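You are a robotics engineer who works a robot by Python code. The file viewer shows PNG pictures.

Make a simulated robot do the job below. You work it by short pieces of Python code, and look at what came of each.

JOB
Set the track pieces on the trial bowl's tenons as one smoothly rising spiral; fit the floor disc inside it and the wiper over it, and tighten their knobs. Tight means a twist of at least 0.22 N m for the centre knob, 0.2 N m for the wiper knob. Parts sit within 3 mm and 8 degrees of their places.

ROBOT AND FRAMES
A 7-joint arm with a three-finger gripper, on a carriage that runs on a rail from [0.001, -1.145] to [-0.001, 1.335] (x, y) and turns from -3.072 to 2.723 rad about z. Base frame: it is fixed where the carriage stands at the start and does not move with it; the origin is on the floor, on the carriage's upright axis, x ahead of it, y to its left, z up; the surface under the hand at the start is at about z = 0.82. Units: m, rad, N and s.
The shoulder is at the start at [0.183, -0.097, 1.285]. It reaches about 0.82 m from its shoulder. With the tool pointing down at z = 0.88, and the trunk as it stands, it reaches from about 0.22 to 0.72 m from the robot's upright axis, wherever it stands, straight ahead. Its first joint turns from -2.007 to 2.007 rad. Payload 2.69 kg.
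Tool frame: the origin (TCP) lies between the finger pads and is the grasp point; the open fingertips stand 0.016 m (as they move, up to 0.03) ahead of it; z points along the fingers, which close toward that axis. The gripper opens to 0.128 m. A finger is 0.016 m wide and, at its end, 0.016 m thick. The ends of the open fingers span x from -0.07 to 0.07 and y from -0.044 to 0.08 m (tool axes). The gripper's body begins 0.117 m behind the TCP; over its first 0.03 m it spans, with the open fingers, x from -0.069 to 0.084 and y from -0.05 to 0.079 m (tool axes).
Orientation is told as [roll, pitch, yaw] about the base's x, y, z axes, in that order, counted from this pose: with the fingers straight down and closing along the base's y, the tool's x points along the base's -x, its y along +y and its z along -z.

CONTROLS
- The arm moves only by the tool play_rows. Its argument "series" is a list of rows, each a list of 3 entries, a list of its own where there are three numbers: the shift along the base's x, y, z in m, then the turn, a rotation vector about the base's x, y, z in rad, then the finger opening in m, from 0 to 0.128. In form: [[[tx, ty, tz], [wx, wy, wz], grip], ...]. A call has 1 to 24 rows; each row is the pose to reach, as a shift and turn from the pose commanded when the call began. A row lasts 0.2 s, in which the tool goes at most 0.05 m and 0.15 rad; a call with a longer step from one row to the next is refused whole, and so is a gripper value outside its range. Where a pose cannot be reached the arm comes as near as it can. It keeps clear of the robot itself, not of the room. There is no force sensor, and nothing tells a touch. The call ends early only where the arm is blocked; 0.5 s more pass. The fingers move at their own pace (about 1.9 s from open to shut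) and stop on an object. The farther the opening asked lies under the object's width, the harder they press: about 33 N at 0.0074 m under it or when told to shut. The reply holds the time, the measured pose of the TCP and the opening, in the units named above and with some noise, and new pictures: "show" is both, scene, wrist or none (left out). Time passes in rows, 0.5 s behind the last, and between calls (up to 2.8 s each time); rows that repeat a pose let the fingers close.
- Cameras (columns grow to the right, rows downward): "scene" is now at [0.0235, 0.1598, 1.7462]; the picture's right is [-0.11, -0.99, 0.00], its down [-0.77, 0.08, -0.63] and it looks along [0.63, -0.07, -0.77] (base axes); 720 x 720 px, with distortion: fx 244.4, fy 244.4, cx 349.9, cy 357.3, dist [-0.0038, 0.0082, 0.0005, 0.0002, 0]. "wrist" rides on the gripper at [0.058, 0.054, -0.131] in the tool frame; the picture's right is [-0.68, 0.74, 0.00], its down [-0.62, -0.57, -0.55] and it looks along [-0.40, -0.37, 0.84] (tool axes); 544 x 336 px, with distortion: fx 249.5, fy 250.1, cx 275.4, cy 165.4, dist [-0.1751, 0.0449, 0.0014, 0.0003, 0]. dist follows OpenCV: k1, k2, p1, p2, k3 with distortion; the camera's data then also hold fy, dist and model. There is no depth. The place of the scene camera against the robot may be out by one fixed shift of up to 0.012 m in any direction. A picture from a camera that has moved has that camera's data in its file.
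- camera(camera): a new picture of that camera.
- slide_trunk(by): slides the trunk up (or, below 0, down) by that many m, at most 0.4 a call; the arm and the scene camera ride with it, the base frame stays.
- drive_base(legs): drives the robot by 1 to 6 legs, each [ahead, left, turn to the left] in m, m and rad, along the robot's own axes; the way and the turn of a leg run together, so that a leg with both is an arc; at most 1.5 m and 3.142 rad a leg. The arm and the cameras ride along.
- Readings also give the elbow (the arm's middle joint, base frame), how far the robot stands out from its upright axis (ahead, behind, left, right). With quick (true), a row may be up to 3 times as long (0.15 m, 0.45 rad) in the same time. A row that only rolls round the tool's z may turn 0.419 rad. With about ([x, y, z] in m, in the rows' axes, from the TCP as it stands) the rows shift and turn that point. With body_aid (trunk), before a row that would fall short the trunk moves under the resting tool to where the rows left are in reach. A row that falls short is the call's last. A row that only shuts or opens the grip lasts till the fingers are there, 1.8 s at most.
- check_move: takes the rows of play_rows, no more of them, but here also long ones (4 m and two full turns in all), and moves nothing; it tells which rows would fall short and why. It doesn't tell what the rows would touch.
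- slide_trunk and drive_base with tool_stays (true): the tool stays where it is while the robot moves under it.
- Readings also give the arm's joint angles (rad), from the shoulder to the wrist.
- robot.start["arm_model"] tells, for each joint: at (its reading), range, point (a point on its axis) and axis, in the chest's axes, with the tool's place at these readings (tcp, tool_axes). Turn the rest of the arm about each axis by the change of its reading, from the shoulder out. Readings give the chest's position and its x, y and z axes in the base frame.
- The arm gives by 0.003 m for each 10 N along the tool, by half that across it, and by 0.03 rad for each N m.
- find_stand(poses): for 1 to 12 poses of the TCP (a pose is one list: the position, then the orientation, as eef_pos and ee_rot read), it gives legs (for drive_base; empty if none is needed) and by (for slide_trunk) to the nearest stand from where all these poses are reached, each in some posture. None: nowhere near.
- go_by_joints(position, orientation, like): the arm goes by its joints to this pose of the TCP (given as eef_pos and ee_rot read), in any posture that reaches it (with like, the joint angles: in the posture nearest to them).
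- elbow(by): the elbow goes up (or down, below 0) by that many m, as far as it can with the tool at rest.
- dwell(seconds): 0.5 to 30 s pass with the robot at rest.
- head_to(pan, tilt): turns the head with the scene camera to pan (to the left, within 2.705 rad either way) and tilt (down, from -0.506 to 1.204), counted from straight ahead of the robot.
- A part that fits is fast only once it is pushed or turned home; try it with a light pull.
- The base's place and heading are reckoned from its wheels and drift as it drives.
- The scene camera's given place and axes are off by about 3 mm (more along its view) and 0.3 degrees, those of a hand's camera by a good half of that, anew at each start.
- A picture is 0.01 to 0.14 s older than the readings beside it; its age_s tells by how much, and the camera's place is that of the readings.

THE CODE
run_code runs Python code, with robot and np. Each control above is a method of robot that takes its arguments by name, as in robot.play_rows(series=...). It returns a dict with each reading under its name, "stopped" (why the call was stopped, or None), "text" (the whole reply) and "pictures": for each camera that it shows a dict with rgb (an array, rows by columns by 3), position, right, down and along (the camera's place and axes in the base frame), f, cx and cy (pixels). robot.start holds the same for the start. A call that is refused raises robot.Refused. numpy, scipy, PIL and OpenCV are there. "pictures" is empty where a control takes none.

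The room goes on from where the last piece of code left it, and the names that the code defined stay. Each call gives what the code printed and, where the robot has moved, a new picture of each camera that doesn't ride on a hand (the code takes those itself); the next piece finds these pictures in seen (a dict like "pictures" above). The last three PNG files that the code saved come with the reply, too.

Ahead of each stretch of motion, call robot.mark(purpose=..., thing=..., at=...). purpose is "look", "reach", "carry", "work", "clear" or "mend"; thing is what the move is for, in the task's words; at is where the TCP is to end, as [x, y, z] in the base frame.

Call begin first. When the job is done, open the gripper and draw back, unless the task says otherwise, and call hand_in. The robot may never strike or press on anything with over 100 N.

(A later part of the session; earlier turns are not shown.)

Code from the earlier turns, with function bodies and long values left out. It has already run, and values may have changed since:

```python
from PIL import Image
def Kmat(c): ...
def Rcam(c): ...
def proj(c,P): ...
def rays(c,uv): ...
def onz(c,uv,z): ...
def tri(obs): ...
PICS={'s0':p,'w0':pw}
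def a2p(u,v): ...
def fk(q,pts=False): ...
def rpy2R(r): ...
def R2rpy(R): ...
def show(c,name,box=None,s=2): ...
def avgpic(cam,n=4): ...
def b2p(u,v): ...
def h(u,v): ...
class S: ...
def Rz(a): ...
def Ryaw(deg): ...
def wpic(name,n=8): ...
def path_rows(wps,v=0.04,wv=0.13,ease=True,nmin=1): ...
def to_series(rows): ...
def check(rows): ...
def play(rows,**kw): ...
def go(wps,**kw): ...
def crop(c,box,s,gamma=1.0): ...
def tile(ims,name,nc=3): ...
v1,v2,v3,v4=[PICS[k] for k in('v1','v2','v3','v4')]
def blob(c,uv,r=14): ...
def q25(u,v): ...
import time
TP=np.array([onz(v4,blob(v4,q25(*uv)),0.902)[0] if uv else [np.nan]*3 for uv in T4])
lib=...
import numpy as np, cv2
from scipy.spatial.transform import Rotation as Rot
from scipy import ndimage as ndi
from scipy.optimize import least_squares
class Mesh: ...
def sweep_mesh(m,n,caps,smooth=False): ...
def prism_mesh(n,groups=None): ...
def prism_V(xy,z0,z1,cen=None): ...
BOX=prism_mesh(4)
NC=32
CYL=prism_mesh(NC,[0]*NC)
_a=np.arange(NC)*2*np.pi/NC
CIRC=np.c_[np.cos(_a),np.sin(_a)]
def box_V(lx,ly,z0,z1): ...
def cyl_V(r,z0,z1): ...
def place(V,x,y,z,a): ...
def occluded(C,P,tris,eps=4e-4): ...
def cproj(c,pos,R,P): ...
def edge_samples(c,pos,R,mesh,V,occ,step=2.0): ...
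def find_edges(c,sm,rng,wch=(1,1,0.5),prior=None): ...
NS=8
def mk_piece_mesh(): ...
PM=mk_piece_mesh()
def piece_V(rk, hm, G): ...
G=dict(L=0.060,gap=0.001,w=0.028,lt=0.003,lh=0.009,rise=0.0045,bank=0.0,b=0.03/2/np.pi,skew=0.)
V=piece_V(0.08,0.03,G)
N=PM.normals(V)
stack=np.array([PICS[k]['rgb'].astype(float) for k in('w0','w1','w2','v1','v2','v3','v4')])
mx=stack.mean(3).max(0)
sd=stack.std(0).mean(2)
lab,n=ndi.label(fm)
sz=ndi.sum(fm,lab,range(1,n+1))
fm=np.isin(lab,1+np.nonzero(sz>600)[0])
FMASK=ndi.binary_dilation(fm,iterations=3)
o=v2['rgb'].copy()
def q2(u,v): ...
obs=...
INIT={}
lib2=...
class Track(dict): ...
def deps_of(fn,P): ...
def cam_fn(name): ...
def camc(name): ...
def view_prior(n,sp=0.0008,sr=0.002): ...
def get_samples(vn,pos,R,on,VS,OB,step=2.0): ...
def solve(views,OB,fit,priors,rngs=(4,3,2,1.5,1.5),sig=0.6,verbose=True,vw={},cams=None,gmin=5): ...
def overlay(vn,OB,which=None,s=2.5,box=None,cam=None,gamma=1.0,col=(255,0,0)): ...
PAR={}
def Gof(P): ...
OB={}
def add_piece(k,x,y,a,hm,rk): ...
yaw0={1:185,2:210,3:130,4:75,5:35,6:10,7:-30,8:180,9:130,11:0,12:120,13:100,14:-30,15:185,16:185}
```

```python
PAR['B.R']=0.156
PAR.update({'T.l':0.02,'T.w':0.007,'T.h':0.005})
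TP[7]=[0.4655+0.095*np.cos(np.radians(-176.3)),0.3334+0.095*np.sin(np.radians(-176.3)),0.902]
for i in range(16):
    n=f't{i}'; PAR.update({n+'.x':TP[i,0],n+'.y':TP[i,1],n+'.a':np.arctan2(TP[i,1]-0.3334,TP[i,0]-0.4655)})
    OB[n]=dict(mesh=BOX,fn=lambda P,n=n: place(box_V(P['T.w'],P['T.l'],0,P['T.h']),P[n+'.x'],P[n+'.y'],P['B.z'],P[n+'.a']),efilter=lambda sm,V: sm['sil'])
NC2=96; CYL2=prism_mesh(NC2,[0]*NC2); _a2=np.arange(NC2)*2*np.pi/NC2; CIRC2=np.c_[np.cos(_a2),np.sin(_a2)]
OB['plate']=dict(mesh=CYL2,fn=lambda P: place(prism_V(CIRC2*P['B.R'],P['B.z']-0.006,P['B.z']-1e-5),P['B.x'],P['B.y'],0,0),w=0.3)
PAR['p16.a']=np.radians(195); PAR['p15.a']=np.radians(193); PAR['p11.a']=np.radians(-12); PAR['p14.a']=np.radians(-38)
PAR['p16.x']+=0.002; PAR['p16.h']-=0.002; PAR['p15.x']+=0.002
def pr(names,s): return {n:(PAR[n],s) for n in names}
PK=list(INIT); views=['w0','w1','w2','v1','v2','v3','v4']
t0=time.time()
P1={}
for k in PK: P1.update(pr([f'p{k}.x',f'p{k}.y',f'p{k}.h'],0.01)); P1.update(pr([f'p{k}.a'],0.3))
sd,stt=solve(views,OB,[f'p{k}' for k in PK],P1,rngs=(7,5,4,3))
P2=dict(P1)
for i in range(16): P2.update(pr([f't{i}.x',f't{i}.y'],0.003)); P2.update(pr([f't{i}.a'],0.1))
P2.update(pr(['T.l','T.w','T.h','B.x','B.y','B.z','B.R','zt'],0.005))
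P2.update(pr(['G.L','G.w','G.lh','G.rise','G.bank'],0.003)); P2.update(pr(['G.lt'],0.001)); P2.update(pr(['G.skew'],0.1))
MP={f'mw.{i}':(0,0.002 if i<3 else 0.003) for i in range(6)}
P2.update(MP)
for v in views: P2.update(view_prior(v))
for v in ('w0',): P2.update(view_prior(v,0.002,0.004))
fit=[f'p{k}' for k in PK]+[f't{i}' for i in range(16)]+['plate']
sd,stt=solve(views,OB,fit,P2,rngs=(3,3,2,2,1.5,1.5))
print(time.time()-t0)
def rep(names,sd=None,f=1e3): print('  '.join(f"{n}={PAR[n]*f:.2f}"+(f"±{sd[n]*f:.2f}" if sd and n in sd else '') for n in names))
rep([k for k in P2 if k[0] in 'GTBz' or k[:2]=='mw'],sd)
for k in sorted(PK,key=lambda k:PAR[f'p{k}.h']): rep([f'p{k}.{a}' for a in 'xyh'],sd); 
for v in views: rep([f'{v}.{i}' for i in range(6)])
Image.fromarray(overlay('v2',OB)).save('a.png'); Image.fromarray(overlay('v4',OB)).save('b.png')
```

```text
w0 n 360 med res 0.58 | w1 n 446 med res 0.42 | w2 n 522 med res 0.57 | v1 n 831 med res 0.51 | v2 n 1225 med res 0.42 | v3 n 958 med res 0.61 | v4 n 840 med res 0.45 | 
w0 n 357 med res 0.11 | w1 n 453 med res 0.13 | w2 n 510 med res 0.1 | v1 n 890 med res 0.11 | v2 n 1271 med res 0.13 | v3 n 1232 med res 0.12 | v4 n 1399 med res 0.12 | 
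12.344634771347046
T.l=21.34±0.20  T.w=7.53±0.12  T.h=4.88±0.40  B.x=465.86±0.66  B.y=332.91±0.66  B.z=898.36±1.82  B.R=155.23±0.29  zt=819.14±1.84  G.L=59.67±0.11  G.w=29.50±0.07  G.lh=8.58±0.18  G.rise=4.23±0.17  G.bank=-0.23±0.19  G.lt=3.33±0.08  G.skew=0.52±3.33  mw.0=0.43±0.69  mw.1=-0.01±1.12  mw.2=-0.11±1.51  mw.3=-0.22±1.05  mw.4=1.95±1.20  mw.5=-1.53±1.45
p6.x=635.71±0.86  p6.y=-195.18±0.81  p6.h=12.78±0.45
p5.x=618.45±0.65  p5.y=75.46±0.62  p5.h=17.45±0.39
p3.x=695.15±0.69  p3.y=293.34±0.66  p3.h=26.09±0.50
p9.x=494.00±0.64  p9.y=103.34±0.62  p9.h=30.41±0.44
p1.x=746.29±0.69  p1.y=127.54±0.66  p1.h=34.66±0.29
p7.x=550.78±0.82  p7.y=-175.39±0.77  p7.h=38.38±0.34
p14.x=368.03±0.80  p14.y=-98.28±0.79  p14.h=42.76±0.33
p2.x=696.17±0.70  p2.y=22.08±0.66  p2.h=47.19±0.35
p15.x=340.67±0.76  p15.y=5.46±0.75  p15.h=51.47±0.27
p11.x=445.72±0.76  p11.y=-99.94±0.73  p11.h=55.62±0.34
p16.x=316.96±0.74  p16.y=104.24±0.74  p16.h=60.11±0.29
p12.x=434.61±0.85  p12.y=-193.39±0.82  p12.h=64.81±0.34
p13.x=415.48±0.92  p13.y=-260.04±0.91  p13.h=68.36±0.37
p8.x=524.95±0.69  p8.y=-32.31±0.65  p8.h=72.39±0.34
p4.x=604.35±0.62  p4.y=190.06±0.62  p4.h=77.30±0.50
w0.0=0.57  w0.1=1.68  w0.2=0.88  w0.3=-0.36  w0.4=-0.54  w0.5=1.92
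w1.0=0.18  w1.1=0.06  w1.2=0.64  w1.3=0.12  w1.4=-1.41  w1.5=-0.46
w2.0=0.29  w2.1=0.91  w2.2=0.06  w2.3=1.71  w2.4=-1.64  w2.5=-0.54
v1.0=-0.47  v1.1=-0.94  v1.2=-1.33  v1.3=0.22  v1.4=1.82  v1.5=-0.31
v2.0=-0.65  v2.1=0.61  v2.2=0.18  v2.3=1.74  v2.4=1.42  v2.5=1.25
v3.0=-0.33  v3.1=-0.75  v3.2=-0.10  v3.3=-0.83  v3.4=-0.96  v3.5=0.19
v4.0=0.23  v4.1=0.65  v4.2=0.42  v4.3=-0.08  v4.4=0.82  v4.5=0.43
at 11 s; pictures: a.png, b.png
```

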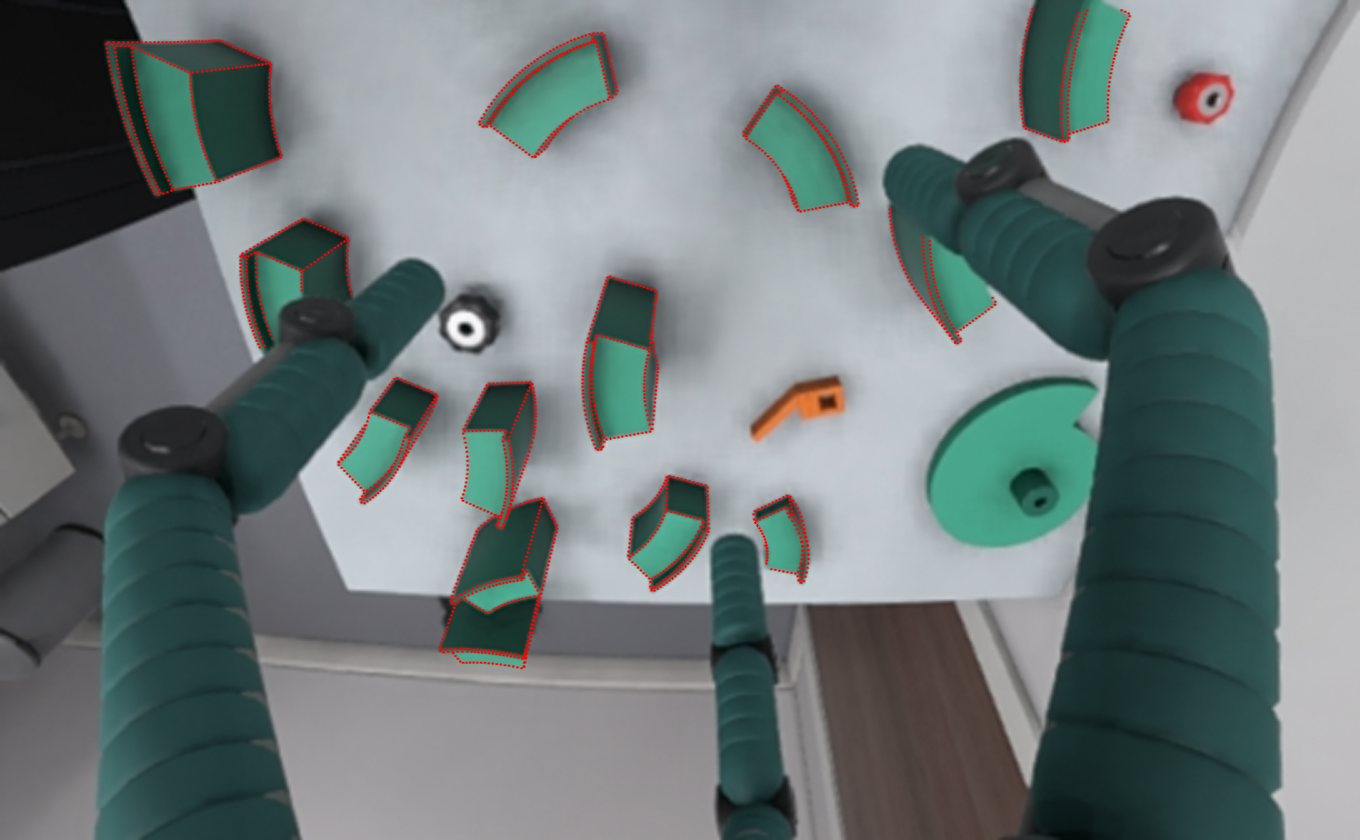

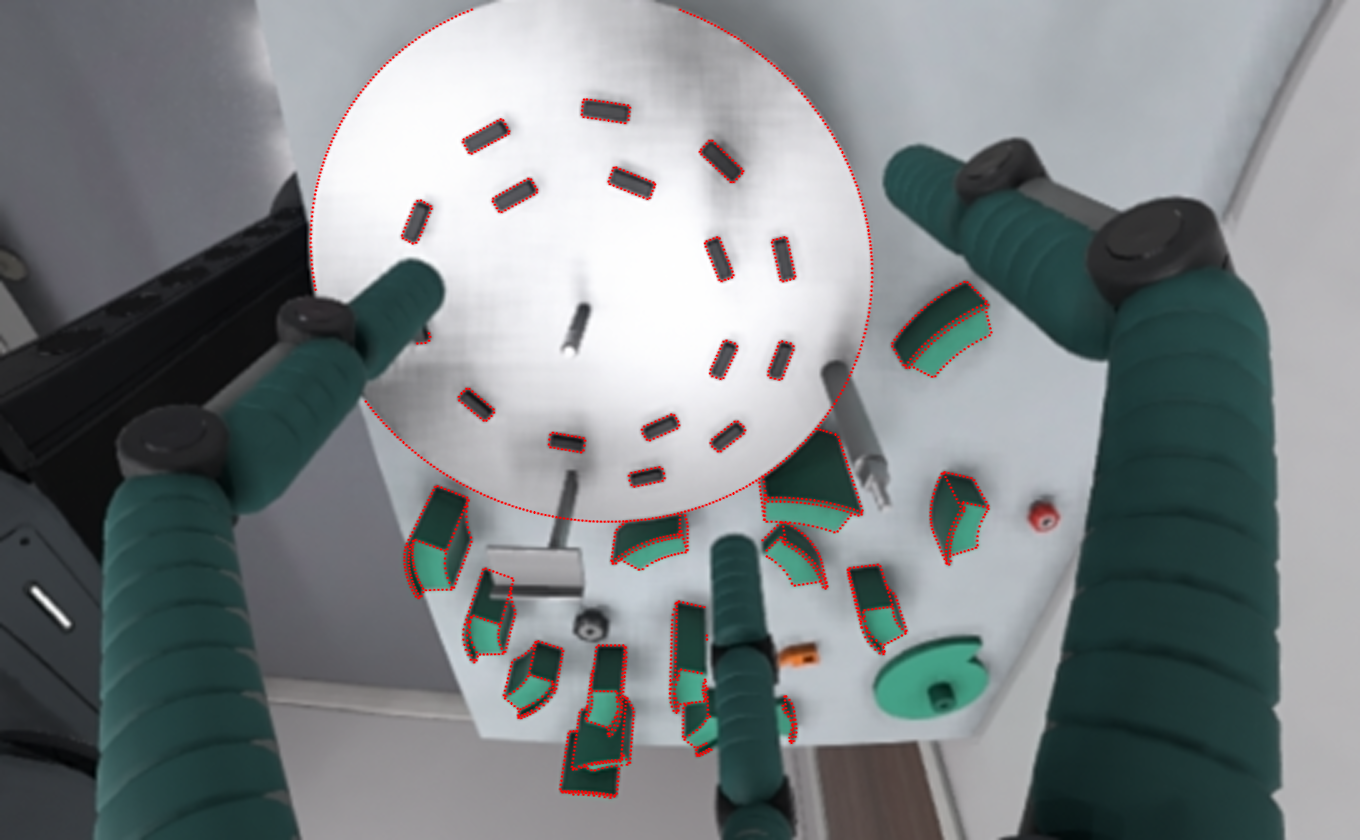

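```python
ORDER=[6,5,10,3,9,1,7,14,2,15,11,16,12,13,8,4]
T=np.array([[PAR[f't{i}.{a}'] for a in 'xya'] for i in range(16)])
d=T[:,:2]-[PAR['B.x'],PAR['B.y']]; rr=np.hypot(*d.T); th=np.unwrap(np.arctan2(d[:,1],d[:,0]))
for i in range(16): print(i,round(rr[i]*1e3,2),round(np.degrees(th[i]),2),'tenon yaw-radial',round(np.degrees((T[i,2]-th[i]+np.pi)%(2*np.pi)-np.pi),1),'+-',round(np.degrees(sd[f't{i}.a']),1),'spiral angle',round(np.degrees(0.00477/rr[i]),1))
def spiral(ra,b,L,k):  # angle at which the arc length (r dphi) is k*L
    return (np.sqrt(ra*ra+2*b*L*k)-ra)/b
def res(x):
    cx,cy,a0,ra,b,L=x; k=np.arange(16); ph=(spiral(ra,b,L,k)+spiral(ra,b,L,k+1))/2; r=ra+b*ph
    e=np.c_[cx+r*np.cos(a0-ph),cy+r*np.sin(a0-ph)]-T[:,:2]; e[7]*=0.1; return e.ravel()*1e3
o=least_squares(res,[PAR['B.x'],PAR['B.y'],np.radians(140),0.068,0.00477,0.06],x_scale=1e-3); print(o.x,o.x[4]*2*np.pi,np.degrees(o.x[2]),np.degrees(spiral(*o.x[3:],16))); print(o.fun.reshape(-1,2).round(2).T)
# fingers in the tool frame
TC_pos=np.array([0.058,0.054,-0.131]); TC_R=np.mean([Rcam(PICS[k])@rpy2R(PICS[k]['rot']) for k in views if 'rot' in PICS[k]],0); u_,s_,vt_=np.linalg.svd(TC_R); TC_R=u_@vt_
ct=dict(v2); ct.update(position=TC_pos,right=TC_R[0],down=TC_R[1],along=TC_R[2])
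for az in (90,210,330):
    for z in (0.008,-0.02,-0.04):
        print(az,z,(proj(ct,[0.072*np.cos(np.radians(az)),0.072*np.sin(np.radians(az)),z])+.5)*2.5)
```

```text
0 70.09 115.96 tenon yaw-radial 0.1 +- 1.7 spiral angle 3.9
1 73.9 67.89 tenon yaw-radial -0.0 +- 1.8 spiral angle 3.7
2 77.77 22.63 tenon yaw-radial -0.1 +- 1.8 spiral angle 3.5
3 81.52 -20.69 tenon yaw-radial 0.5 +- 2.2 spiral angle 3.4
4 85.4 -61.77 tenon yaw-radial 0.5 +- 1.3 spiral angle 3.2
5 89.13 -101.23 tenon yaw-radial 0.5 +- 1.5 spiral angle 3.1
6 92.61 -139.14 tenon yaw-radial 0.8 +- 1.5 spiral angle 3.0
7 95.68 -175.59 tenon yaw-radial -0.4 +- 5.3 spiral angle 2.9
8 98.52 -211.02 tenon yaw-radial -1.1 +- 1.8 spiral angle 2.8
9 101.16 -245.54 tenon yaw-radial -0.1 +- 1.5 spiral angle 2.7
10 103.86 -279.18 tenon yaw-radial 0.5 +- 1.6 spiral angle 2.6
11 106.66 -311.82 tenon yaw-radial -0.1 +- 1.6 spiral angle 2.6
12 109.35 -343.7 tenon yaw-radial 0.3 +- 1.7 spiral angle 2.5
13 112.26 -374.82 tenon yaw-radial 0.7 +- 2.2 spiral angle 2.4
14 114.83 -405.06 tenon yaw-radial 0.2 +- 1.4 spiral angle 2.4
15 117.69 -434.63 tenon yaw-radial 0.4 +- 1.4 spiral angle 2.3
[0.4655 0.3327 2.4441 0.068  0.0049 0.06  ] 0.031054296894444076 140.0372666648929 589.1047766763135
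[[ 0.11 -0.16 -0.03  0.12 -0.03  0.01  0.09  0.    0.08  0.01 -0.09 -0.05 -0.02 -0.1   0.06 -0.01]
 [ 0.03  0.04 -0.09  0.05 -0.09 -0.01 -0.01  0.01  0.12  0.07  0.04 -0.07 -0.02  0.12 -0.1  -0.05]]
90 0.008 [[924.0838 187.4822]]
90 -0.02 [[972.7326 223.3544]]
90 -0.04 [[1020.9544  260.2182]]
210 0.008 [[736.8495 566.0284]]
210 -0.02 [[742.4738 637.9903]]
210 -0.04 [[747.1789 699.8697]]
330 0.008 [[410.2531 300.467 ]]
330 -0.02 [[360.9442 353.6645]]
330 -0.04 [[315.1547 404.871 ]]
at 11 s; pictures: none, as the robot has not moved
```

```python
PAR.update({'S.a0':o.x[2],'S.ra':0.068,'S.p':0.031,'S.L':0.060,'G.d':0.0,'G.h0':0.0108,'G.gap':0.0013,'bias':0.0})
PAR['B.x'],PAR['B.y']=o.x[:2]
def seg(P,k):
    b=P['S.p']/2/np.pi; a,c=spiral(P['S.ra'],b,P['S.L'],np.array([k,k+1.])); m=(a+c)/2; return a,c,m,P['S.ra']+b*m,b
def pieceV(P,k):
    a,c,m,rk,b=seg(P,k); g=P['G.gap']/2/rk; ph=np.linspace(a+g,c-g,NS+1); w=P['G.w']; lt=P['G.lt']
    sec=np.array([-w/2,w/2,w/2,w/2-lt,w/2-lt,-w/2])+P['G.d']
    r=P['S.ra']+b*ph[:,None]+sec[None]; s=(P['S.ra']*ph+b*ph**2/2)/P['S.L']; hh=P['G.h0']+P['G.rise']*s
    z=np.stack([0*hh,0*hh,hh+P['G.lh'],hh+P['G.lh'],hh,hh],1); an=-(ph[:,None]-m)+0*sec[None]
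    return np.stack([r*np.cos(an)-rk,r*np.sin(an),z],2).reshape(-1,3)
def slot(P,k):
    a,c,m,rk,b=seg(P,k); an=P['S.a0']-m; return P['B.x']+rk*np.cos(an),P['B.y']+rk*np.sin(an),P['B.z'],an
OB0=OB; OB={}
for k,pn in enumerate(ORDER):
    n=f'k{k}'
    if pn==10: PAR.update({n+'.x':0.455,n+'.y':0.175,n+'.a':np.radians(-95)})
    else: PAR.update({n+'.'+a:PAR[f'p{pn}.{a}'] for a in 'xya'})
    OB[n]=dict(mesh=PM,fn=lambda P,n=n,k=k: place(pieceV(P,k),P[n+'.x'],P[n+'.y'],P['zt'],P[n+'.a']))
    OB[f't{k}']=dict(mesh=BOX,fn=lambda P,k=k: place(box_V(P['T.w'],P['T.l'],0,P['T.h']),*slot(P,k)),efilter=lambda sm,V: sm['sil'])
OB['plate']=OB0['plate']
# floor disc: spiral edge over one turn
ND=48; DM=prism_mesh(ND+1,[0]*ND+[1])
def discV(P):
    ph=np.linspace(0,2*np.pi,ND+1); r=P['D.r']+P['S.p']*ph/2/np.pi
    xy=np.c_[r*np.cos(-ph),r*np.sin(-ph)][::-1]; return prism_V(xy,0,P['D.h'],cen=np.zeros(2))
hubtop,_=tri([(camc('w2'),q2(751,327)),(camc('v2'),q25(1039,502)),(camc('v3'),q25(962,579)),(camc('v4'),q25(942,703))]); print(hubtop,_)
tip,_=tri([(camc('w2'),q2(809,297)),(camc('v3'),q25(1006,498)),(camc('v4'),q25(982,644))]); print(tip,_, np.linalg.norm(tip[:2]-hubtop[:2]))
PAR.update({'D.x':hubtop[0],'D.y':hubtop[1],'D.a':np.arctan2(*(tip-hubtop)[1::-1]),'D.r':0.052,'D.h':tip[2]-PAR['zt'],'D.hr':0.014,'D.hh':hubtop[2]-PAR['zt']})
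OB['disc']=dict(mesh=DM,fn=lambda P: place(discV(P),P['D.x'],P['D.y'],P['zt'],P['D.a']))
OB['hub']=dict(mesh=CYL,fn=lambda P: place(cyl_V(P['D.hr'],P['D.h'],P['D.hh']),P['D.x'],P['D.y'],P['zt'],0))
tile([overlay(v,OB,['disc','hub'],s=5,box=np.r_[proj(camc(v),hubtop)[0]-[60,60],proj(camc(v),hubtop)[0]+[45,35]]) for v in('w2','v2','v3','v4')],'a.png',2)
```

```text
[ 0.8063 -0.139   0.85  ] [array([0.3, 0.8]), array([-0.5, -1.3]), array([-0.9,  0.5]), array([0.4, 0. ])]
[ 0.8343 -0.0625  0.8282] [array([0.2, 0.2]), array([-0.1,  0.3]), array([-0.1, -0.3])] 0.0815331765486387
Traceback (most recent call last):
  File "code18", line 32, in <module>
    tile([overlay(v,OB,['disc','hub'],s=5,box=np.r_[proj(camc(v),hubtop)[0]-[60,60],proj(camc(v),hubtop)[0]+[45,35]]) for v in('w2','v2','v3','v4')],'a.png',2)
          ~~~~~~~^^^^^^^^^^^^^^^^^^^^^^^^^^^^^^^^^^^^^^^^^^^^^^^^^^^^^^^^^^^^^^^^^^^^^^^^^^^^^^^^^^^^^^^^^^^^^^^^^^^^
ValueError: The truth value of an array with more than one element is ambiguous. Use a.any() or a.all()
at 11 s; pictures: none, as the robot has not moved
```

```python
def around(v,P,r=45):
    u=proj(camc(v),P)[0]; return (u[0]-r,u[1]-r,u[0]+r,u[1]+r)
KS=[k for k in range(16) if k!=2]
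def piece_pri(k,s=0.004,sa=0.1): return {f'k{k}.x':(PAR[f'k{k}.x'],s),f'k{k}.y':(PAR[f'k{k}.y'],s),f'k{k}.a':(PAR[f'k{k}.a'],sa)}
P3={}
for k in KS: P3.update(piece_pri(k))
P3.update(pr(['T.l','T.w','T.h','B.x','B.y','B.z','B.R','G.w','G.lh','G.rise','G.h0','G.d','G.gap','G.lt','S.ra','S.p','S.L','D.x','D.y','D.r','D.h','D.hr','D.hh'],0.003)); P3.update(pr(['S.a0','D.a'],0.1))
P3['zt']=(0.82,0.003); P3['bias']=(0,0.2); P3.update(MP)
for v in views: P3.update(view_prior(v))
P3.update(view_prior('w0',0.002,0.004))
fit=[f'k{k}' for k in KS]+[f't{i}' for i in range(16)]+['plate','disc','hub']
sd,stt=solve(views,OB,fit,P3,rngs=(3,2,2,1.5,1.5))
rep([k for k in P3 if k[0] in 'GTBzSDb' or k[:2]=='mw'],sd)
tile([overlay(v,OB,['disc','hub'],s=5,box=around(v,hubtop-[0,0,0.02],55)) for v in('w2','v2','v3','v4')],'a.png',2)
```

```text
w0 n 428 med res 0.1 | w1 n 573 med res 0.13 | w2 n 677 med res 0.1 | v1 n 990 med res 0.1 | v2 n 1482 med res 0.11 | v3 n 1418 med res 0.11 | v4 n 1549 med res 0.12 | 
T.l=21.50±0.19  T.w=7.75±0.12  T.h=5.41±0.37  B.x=466.29±0.92  B.y=331.80±0.93  B.z=898.58±1.51  B.R=154.94±0.29  G.w=29.64±0.07  G.lh=8.75±0.11  G.rise=4.23±0.02  G.h0=11.60±0.22  G.d=0.37±0.52  G.gap=1.34±0.33  G.lt=3.60±0.08  S.ra=67.92±0.15  S.p=30.99±0.10  S.L=59.94±0.11  D.x=807.63±0.79  D.y=-140.33±0.74  D.r=52.09±0.14  D.h=11.68±0.23  D.hr=13.88±0.13  D.hh=33.28±0.30  S.a0=2443.68±3.54  D.a=1224.85±5.05  zt=819.51±1.52  bias=-136.27±15.93  mw.0=1.06±0.82  mw.1=0.45±1.03  mw.2=0.15±1.35  mw.3=-0.89±0.94  mw.4=1.56±1.21  mw.5=-1.68±1.45
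at 11 s; pictures: a.png
```

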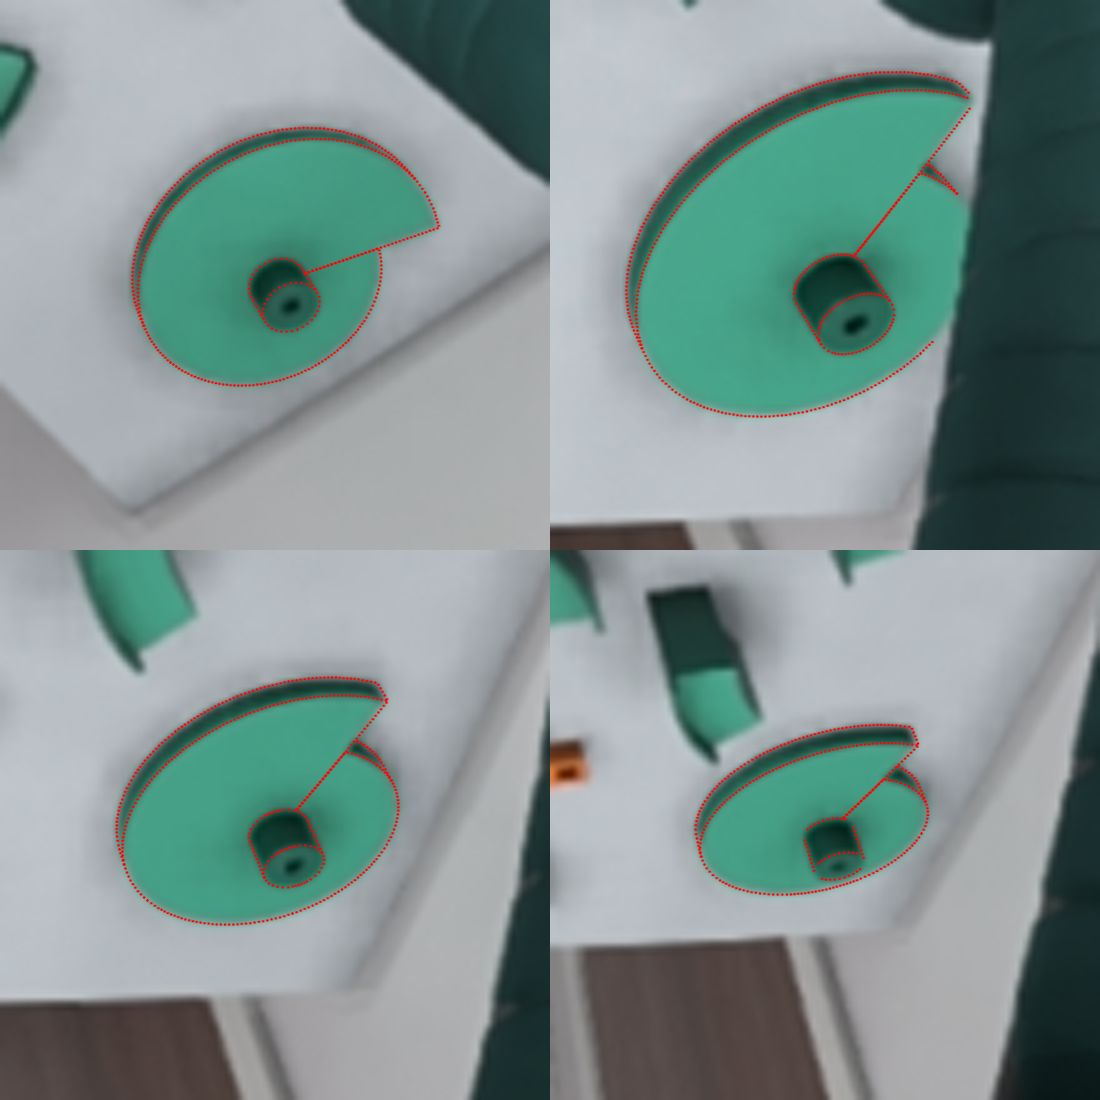

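```python
C={v:camc(v) for v in views}
def z6(x0,y0,u,v): return np.array([x0+(u+.5)/6-.5,y0+(v+.5)/6-.5])
def pol(P): d=P[:2]-[PAR['B.x'],PAR['B.y']]; return 'r %.1f ang %.1f h %.1f'%(np.hypot(*d)*1e3,np.degrees(np.arctan2(d[1],d[0])),(P[2]-PAR['B.z'])*1e3)
for n,a,b in [('chute in far',(68,801-540),(1171-1080,294)),('chute in start',(358,777-540),(1392-1080,298)),('lip far',(80,988-540),(1178-1080,418)),('lip start',(368,975-540),(1397-1080,416))]:
    P,res=tri([(C['v3'],z6(115,25,*a)),(C['v4'],z6(180,170,*b))]); print(n,P,pol(P),res)
P=onz(C['v4'],z6(180,170,1372-1080,112),PAR['B.z'])[0]; print('pillar foot',P,pol(P))
P=onz(C['v3'],[z6(115,25,432,741-540),z6(115,25,441,812-540)],PAR['B.z']); print('pillar foot',P,pol(P[0]),pol(P[1]))
P=onz(C['v4'],z6(300,130,745-540,112),PAR['B.z'])[0]; print('post foot',P,pol(P))
# scene views
for s in('s0','s1','s2'): PICS[s]['mask']=None
PS={f'ms.{i}':(0,0.01 if i<3 else 0.006) for i in range(6)}
for s in('s0','s1','s2'): PS.update(view_prior(s,0.001,0.002))
fs=[f'k{k}' for k in (0,1,4,5,8,9,11,14,15)]+[f't{i}' for i in range(14)]+['disc','hub','plate']
sd,_=solve(['s0','s1','s2'],OB,fs,PS,rngs=(4,3,2,1.5,1.2)); rep([f'ms.{i}' for i in range(6)],sd)
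PICS['s3']=avgpic('scene',8)
k2c=np.array([PAR['k2.x'],PAR['k2.y'],0.84])
tile([crop(PICS[s],around(s,k2c,20),12) for s in('s0','s1','s2')]+[overlay(s,OB,None,s=12,box=around(s,k2c,20)) for s in('s0','s1','s2')],'a.png')
```

```text
chute in far [0.4156 0.2271 0.9749] r 116.3 ang -115.9 h 76.3 [array([ 0.5, -0.2]), array([-0.4,  0.2])]
chute in start [0.4663 0.2282 0.975 ] r 103.6 ang -90.0 h 76.4 [array([ 0.4, -0.1]), array([-0.3,  0.1])]
lip far [0.4156 0.1986 0.9862] r 142.5 ang -110.9 h 87.6 [array([-0.3,  0.1]), array([ 0.2, -0.1])]
lip start [0.4659 0.1983 0.9834] r 133.5 ang -90.2 h 84.8 [array([ 0.3, -0.1]), array([-0.2,  0.1])]
pillar foot [0.4495 0.2197 0.8986] r 113.4 ang -98.5 h 0.0
pillar foot [[0.4521 0.2207 0.8986]
 [0.452  0.2061 0.8986]] r 112.0 ang -97.3 h 0.0 r 126.5 ang -96.5 h 0.0
post foot [0.6079 0.2954 0.8986] r 146.2 ang -14.4 h 0.0
s0 n 602 med res 0.16 | s1 n 586 med res 0.13 | s2 n 605 med res 0.13 | 
ms.0=-1.70±1.19  ms.1=2.07±1.42  ms.2=-5.77±1.18  ms.3=-4.68±1.70  ms.4=0.49±1.68  ms.5=4.81±1.38
at 11 s; pictures: a.png
```

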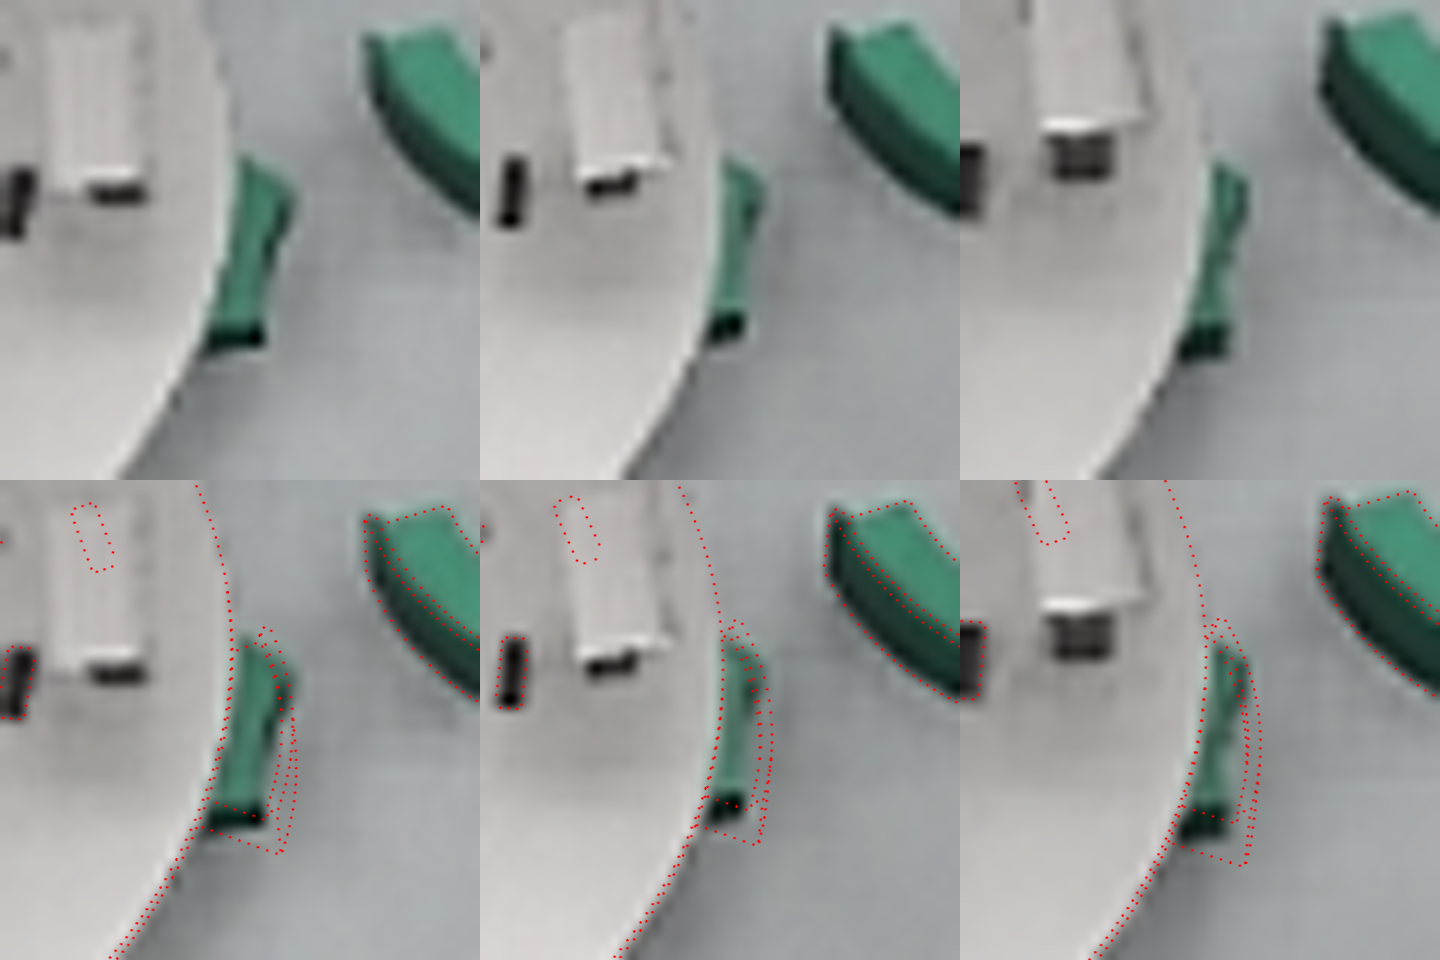

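```python
def uvec(a): return np.array([np.cos(a),np.sin(a),0.])
SING={'B':-150,'A':90,'C':-30}
def wrap(d): return (d+180)%360-180
def grasp_geom(k,rf=0.008):
    a,c,m,rk,b=seg(PAR,k); ri=rk-0.015-rf; ro=rk+0.015+rf
    rho=np.roots([3,3*ri,ri*ri-ro*ro]).max(); return ri+rho-rk,2*(rho-rf),b/rk
def hmid(k): return 0.012+0.0042*(k+.5)
for k in range(16): print(k,[round(PAR[f'k{k}.{a}'],4) for a in 'xy'],'a',round(wrap(np.degrees(PAR[f'k{k}.a']))),'slot a',round(wrap(np.degrees(slot(PAR,k)[3]))),np.round(grasp_geom(k),4))
def turn_wps(p0,p1,psi0,psi1,g,n=None):
    n=n or max(1,int(np.ceil(abs(psi1-psi0)/120)))
    return [(np.array(p0)+(np.array(p1)-p0)*(i+1)/n,Ryaw(psi0+(psi1-psi0)*(i+1)/n),g) for i in range(n)]
off,op,sk=grasp_geom(0); ag=PAR['k0.a']+sk
gp=np.array([PAR['k0.x'],PAR['k0.y'],0])+off*uvec(ag); psi=wrap(np.degrees(ag)+SING['B']); print(gp,psi)
rows=path_rows([([0.56,0.15,1.07],Ryaw(-85),0.064),([gp[0]-0.005,gp[1]+0.05,0.96],Ryaw(psi+5),0.064),([gp[0],gp[1],0.90],Ryaw(psi),0.064)],v=0.045)
ck=check(rows); print(len(rows),ck['text'])
```

```text
0 [np.float64(0.6358), np.float64(-0.1955)] a 10 slot a 115 [0.0055 0.0409 0.0704]
1 [np.float64(0.6187), np.float64(0.0747)] a 35 slot a 68 [0.0055 0.0411 0.0665]
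2 [0.455, 0.175] a -95 slot a 23 [0.0056 0.0412 0.0632]
3 [np.float64(0.6955), np.float64(0.2922)] a 136 slot a -20 [0.0057 0.0414 0.0603]
4 [np.float64(0.4948), np.float64(0.1024)] a 122 slot a -62 [0.0057 0.0415 0.0578]
5 [np.float64(0.7469), np.float64(0.1268)] a -176 slot a -101 [0.0058 0.0416 0.0556]
6 [np.float64(0.551), np.float64(-0.1755)] a -36 slot a -139 [0.0058 0.0417 0.0536]
7 [np.float64(0.3686), np.float64(-0.0984)] a -44 slot a -176 [0.0059 0.0418 0.0519]
8 [np.float64(0.6968), np.float64(0.0217)] a -154 slot a 149 [0.0059 0.0418 0.0502]
9 [np.float64(0.3418), np.float64(0.0048)] a 170 slot a 114 [0.006  0.0419 0.0488]
10 [np.float64(0.446), np.float64(-0.1003)] a -14 slot a 81 [0.006  0.042  0.0474]
11 [np.float64(0.3181), np.float64(0.1035)] a 169 slot a 48 [0.006  0.0421 0.0462]
12 [np.float64(0.4355), np.float64(-0.194)] a 119 slot a 16 [0.0061 0.0421 0.045 ]
13 [np.float64(0.4162), np.float64(-0.2604)] a 91 slot a -15 [0.0061 0.0422 0.0439]
14 [np.float64(0.526), np.float64(-0.0328)] a 177 slot a -45 [0.0061 0.0422 0.0429]
15 [np.float64(0.6049), np.float64(0.1888)] a 80 slot a -74 [0.0061 0.0423 0.042 ]
[ 0.6411 -0.1943  0.    ] -136.36222159390513
16 every row is in reach
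at 11 s; pictures: scene
```

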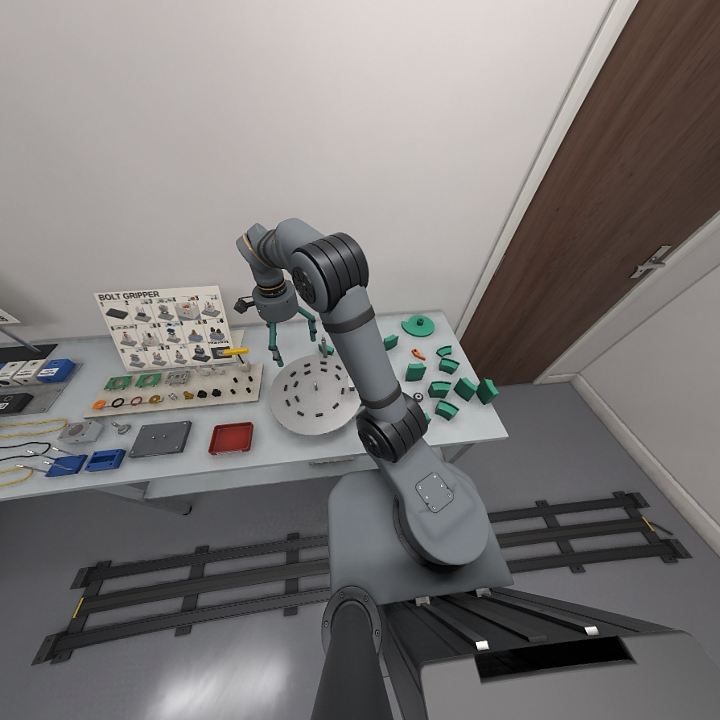

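```python
robot.mark(purpose='reach',thing='lowest track piece',at=[float(gp[0]),float(gp[1]),0.85])
play(rows); S.psi=psi
c=wpic('h0',10); c['mask']=None
s=PICS['s4']=avgpic('scene',8)
show(c,'a.png',s=2.5); show(s,'b.png',(390,260,500,380),8)
```

```text
t 14.2 pos [0.6402, -0.1965, 0.8994] err mm [-0.9 -2.2 -0.6] rot err deg [ 0.1 -0.   0.1] open 0.0637 q [0.325, 0.197, 1.134, 0.909, -0.36, 1.295, 1.494] chest z 1.1654
at 14 s; pictures: scene, a.png, b.png
```

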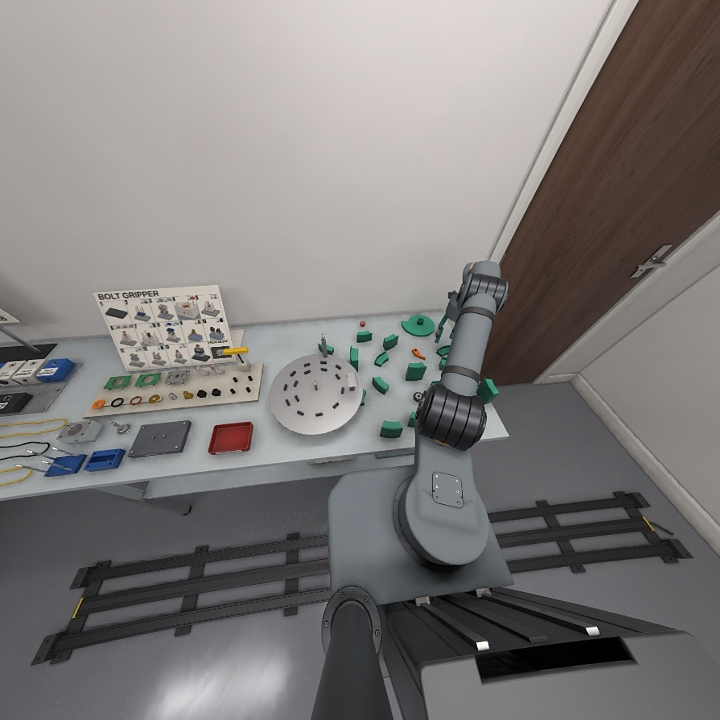

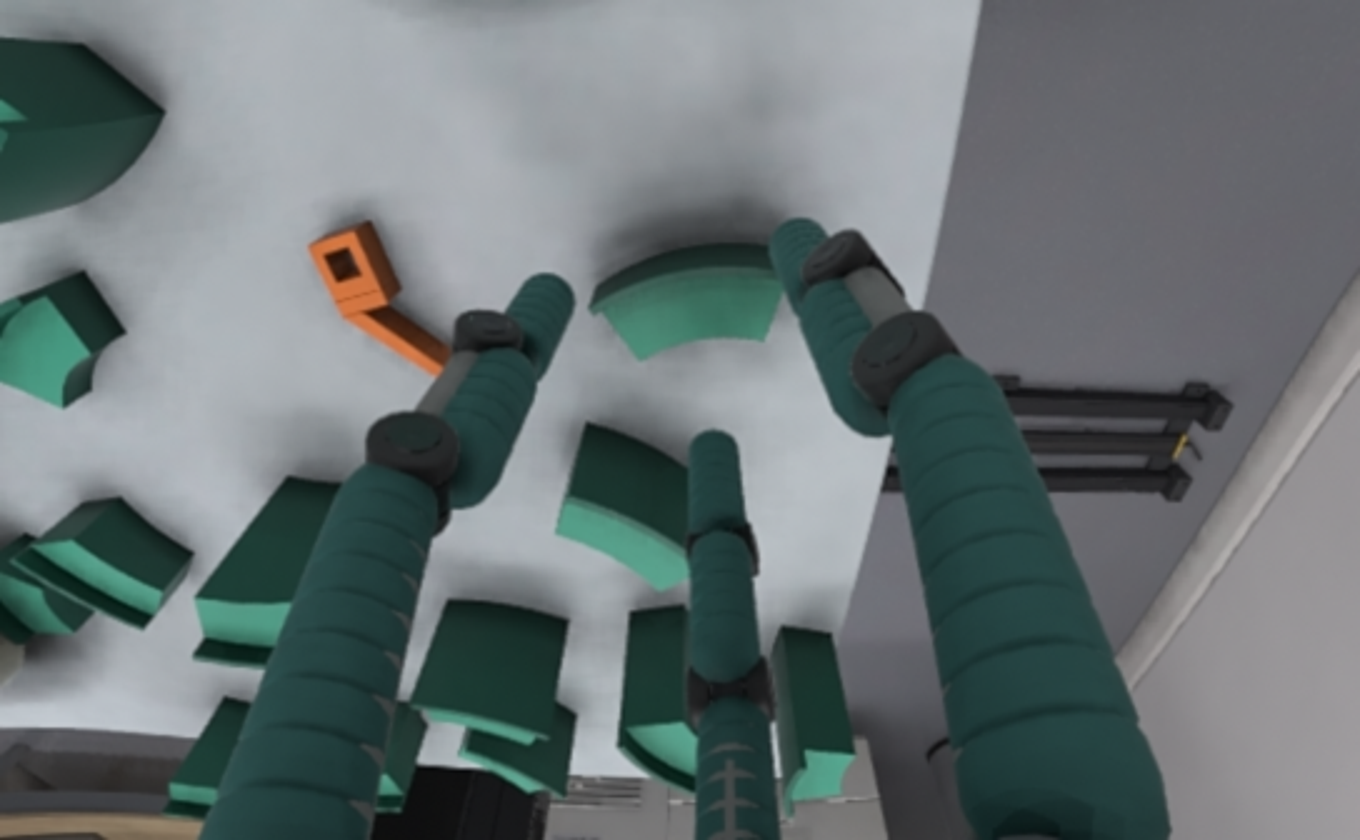

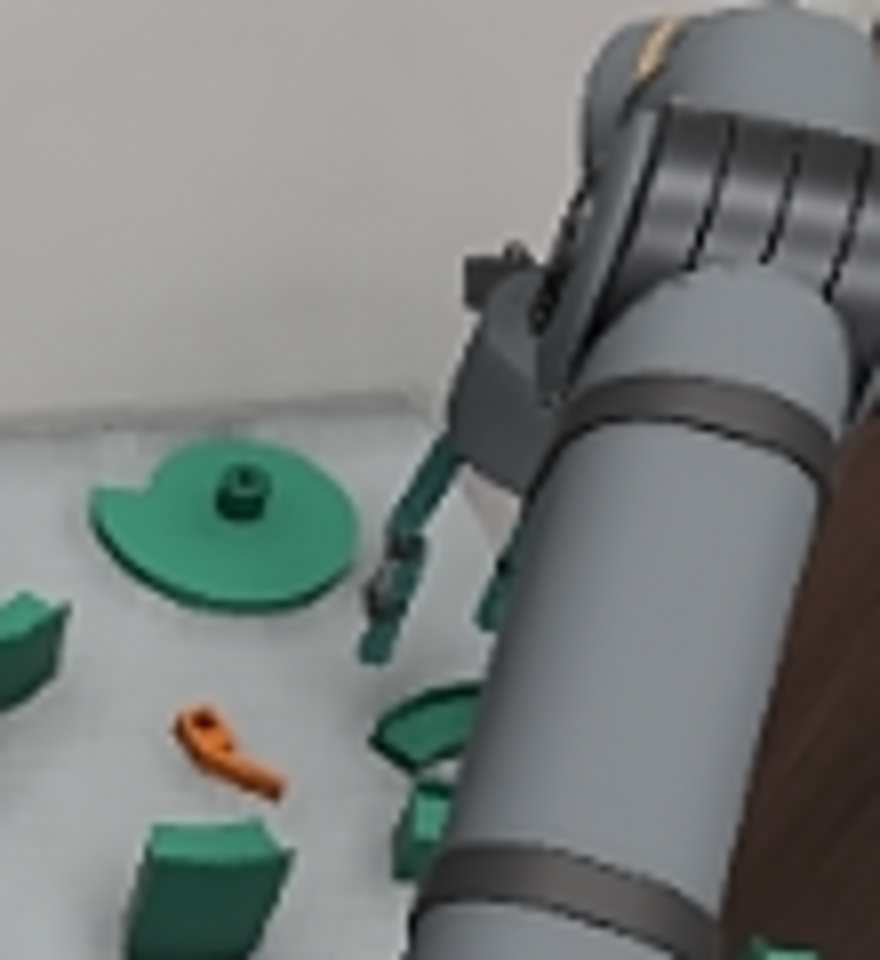

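```python
def tool_cam():
    mt=np.array([PAR[f'mw.{i}'] for i in range(6)]); pos=TCp+mt[:3]@TC_R; R=Rot.from_rotvec(mt[3:]).as_matrix().T@TC_R; return pos,R
ks=[k for k in PICS if 'rot' in PICS[k]]
print(np.array([rpy2R(PICS[k]['rot']).T@(PICS[k]['position']-PICS[k]['eef']) for k in ks]).mean(0))
TCp=np.array([0.058,0.054,-0.131])
pos,R=tool_cam(); ct=dict(v2); ct.update(position=pos,right=R[0],down=R[1],along=R[2])
def onplane(uv,az,d):
    a=np.radians(az); er=np.array([np.cos(a),np.sin(a),0]); n=np.array([-np.sin(a),np.cos(a),0]); n*=np.sign(n@pos)
    r=rays(ct,uv)[0]; t=(d-n@pos)/(n@r); P=pos+t*r; return np.round(np.array([P@er,P[2]])*1e3,1)
for nm,az,uv in [('A1 open',90,(995,163)),('A2 open',90,(1152,238)),('C1 open',330,(316,316)),('C2 open',330,(171,437)),('A1',90,(835,253)),('A2',90,(893,345)),('C1',330,(488,326)),('C2',330,(411,437))]:
    print(nm,[onplane(q25(*uv),az,d) for d in(0.009,0.011,0.013)])
# capsule mesh for the distal link
def lathe_mesh(nr,n=24):
    F=[((i*n+j,i*n+(j+1)%n,(i+1)*n+(j+1)%n,(i+1)*n+j),0) for i in range(nr-1) for j in range(n)]
    F.append((tuple(range(n))[::-1],0)); F.append((tuple((nr-1)*n+j for j in range(n)),0)); return Mesh(F)
def lathe_V(prof,n=24):
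    a=np.arange(n)*2*np.pi/n; return np.concatenate([np.c_[r*np.cos(a),r*np.sin(a),np.full(n,z)] for r,z in prof])
CAPS=lathe_mesh(9)
def capsV(r,L,e=None):
    e=e or r; t=np.radians([0,15,30,45,60,75,87]); return lathe_V([(r,-L),(r,-(L+e)/2)]+[(r*np.cos(a),-e+e*np.sin(a)) for a in t])
def fingerV(P,n,az):
    V=capsV(P['F.r'],0.024,P['F.e']); V=V@Rot.from_euler('y',P[n+'.tilt']).as_matrix().T+[P[n+'.rho'],0,P[n+'.z']]; return V@Rz(np.radians(az)).T
PAR.update({'F.r':0.008,'F.e':0.008}); FO={}; PF={}
for n,v,rho,z in(('fo','v2',0.072,0.018),('fo2','v3',0.072,0.018),('fh','h0',0.040,0.029)):
    PICS[n]=dict(PICS[v],mask=None); PAR.update({n+'.rho':rho,n+'.z':z,n+'.tilt':0.})
    PF.update(pr([n+'.rho',n+'.z'],0.005)); PF.update(pr([n+'.tilt'],0.1))
    for az in(90,210,330): FO[f'{n}{az}']=dict(mesh=CAPS,fn=lambda P,n=n,az=az: fingerV(P,n,az),views=[n],efilter=lambda sm,V: (V[sm['a'],2]>V[:,2].max()-0.016))
PAR.update({f'tc.{i}':0. for i in range(6)})
def tcfn(P):
    t=np.array([P[f'tc.{i}'] for i in range(6)]); return TCp+t[:3]@TC_R,Rot.from_rotvec(t[3:]).as_matrix().T@TC_R
PF.update(pr(['F.r','F.e'],0.002)); PF.update({f'tc.{i}':(PAR[f'mw.{i}'],0.0012) for i in range(6)})
sd,_=solve(['fo','fo2','fh'],FO,list(FO),PF,rngs=(6,4,3,2,1.5),cams={n:tcfn for n in('fo','fo2','fh')}); rep(list(PF),sd)
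tile([overlay('fo',FO,s=3,box=(130,40,410,260),cam=tcfn),overlay('fh',FO,s=5,box=(180,70,350,210),cam=tcfn)],'a.png')
```

```text
[ 0.0588  0.0549 -0.1302]
A1 open [array([ 80. , -27.2]), array([ 78.9, -31.5]), array([ 77.8, -35.9])]
A2 open [array([ 80.8, -68.5]), array([ 79.7, -71.1]), array([ 78.6, -73.7])]
C1 open [array([ 77.9, -25.2]), array([ 76.3, -28.4]), array([ 74.6, -31.6])]
C2 open [array([ 79.5, -66.8]), array([ 77.7, -68.7]), array([ 76. , -70.7])]
A1 [array([ 49. , -15.1]), array([ 49.2, -19.9]), array([ 49.4, -24.8])]
A2 [array([ 49.2, -54.5]), array([ 49.5, -57.7]), array([ 49.7, -60.9])]
C1 [array([ 46.3, -11.5]), array([ 45.5, -15.1]), array([ 44.8, -18.7])]
C2 [array([ 47.6, -53. ]), array([ 46.8, -55.3]), array([ 46. , -57.7])]
fo n 79 med res 0.07 | fo2 n 81 med res 0.06 | fh n 65 med res 0.07 | 
fo.rho=72.19±0.89  fo.z=17.65±1.91  fo.tilt=-20.15±28.08  fo2.rho=72.12±0.88  fo2.z=17.63±1.91  fo2.tilt=-26.11±24.66  fh.rho=40.03±0.52  fh.z=31.11±2.05  fh.tilt=-14.45±29.15  F.r=7.93±0.10  F.e=4.42±0.89  tc.0=0.26±0.20  tc.1=0.58±0.89  tc.2=0.14±1.18  tc.3=-0.39±1.08  tc.4=1.50±1.11  tc.5=-2.40±0.65
at 14 s; pictures: a.png
```

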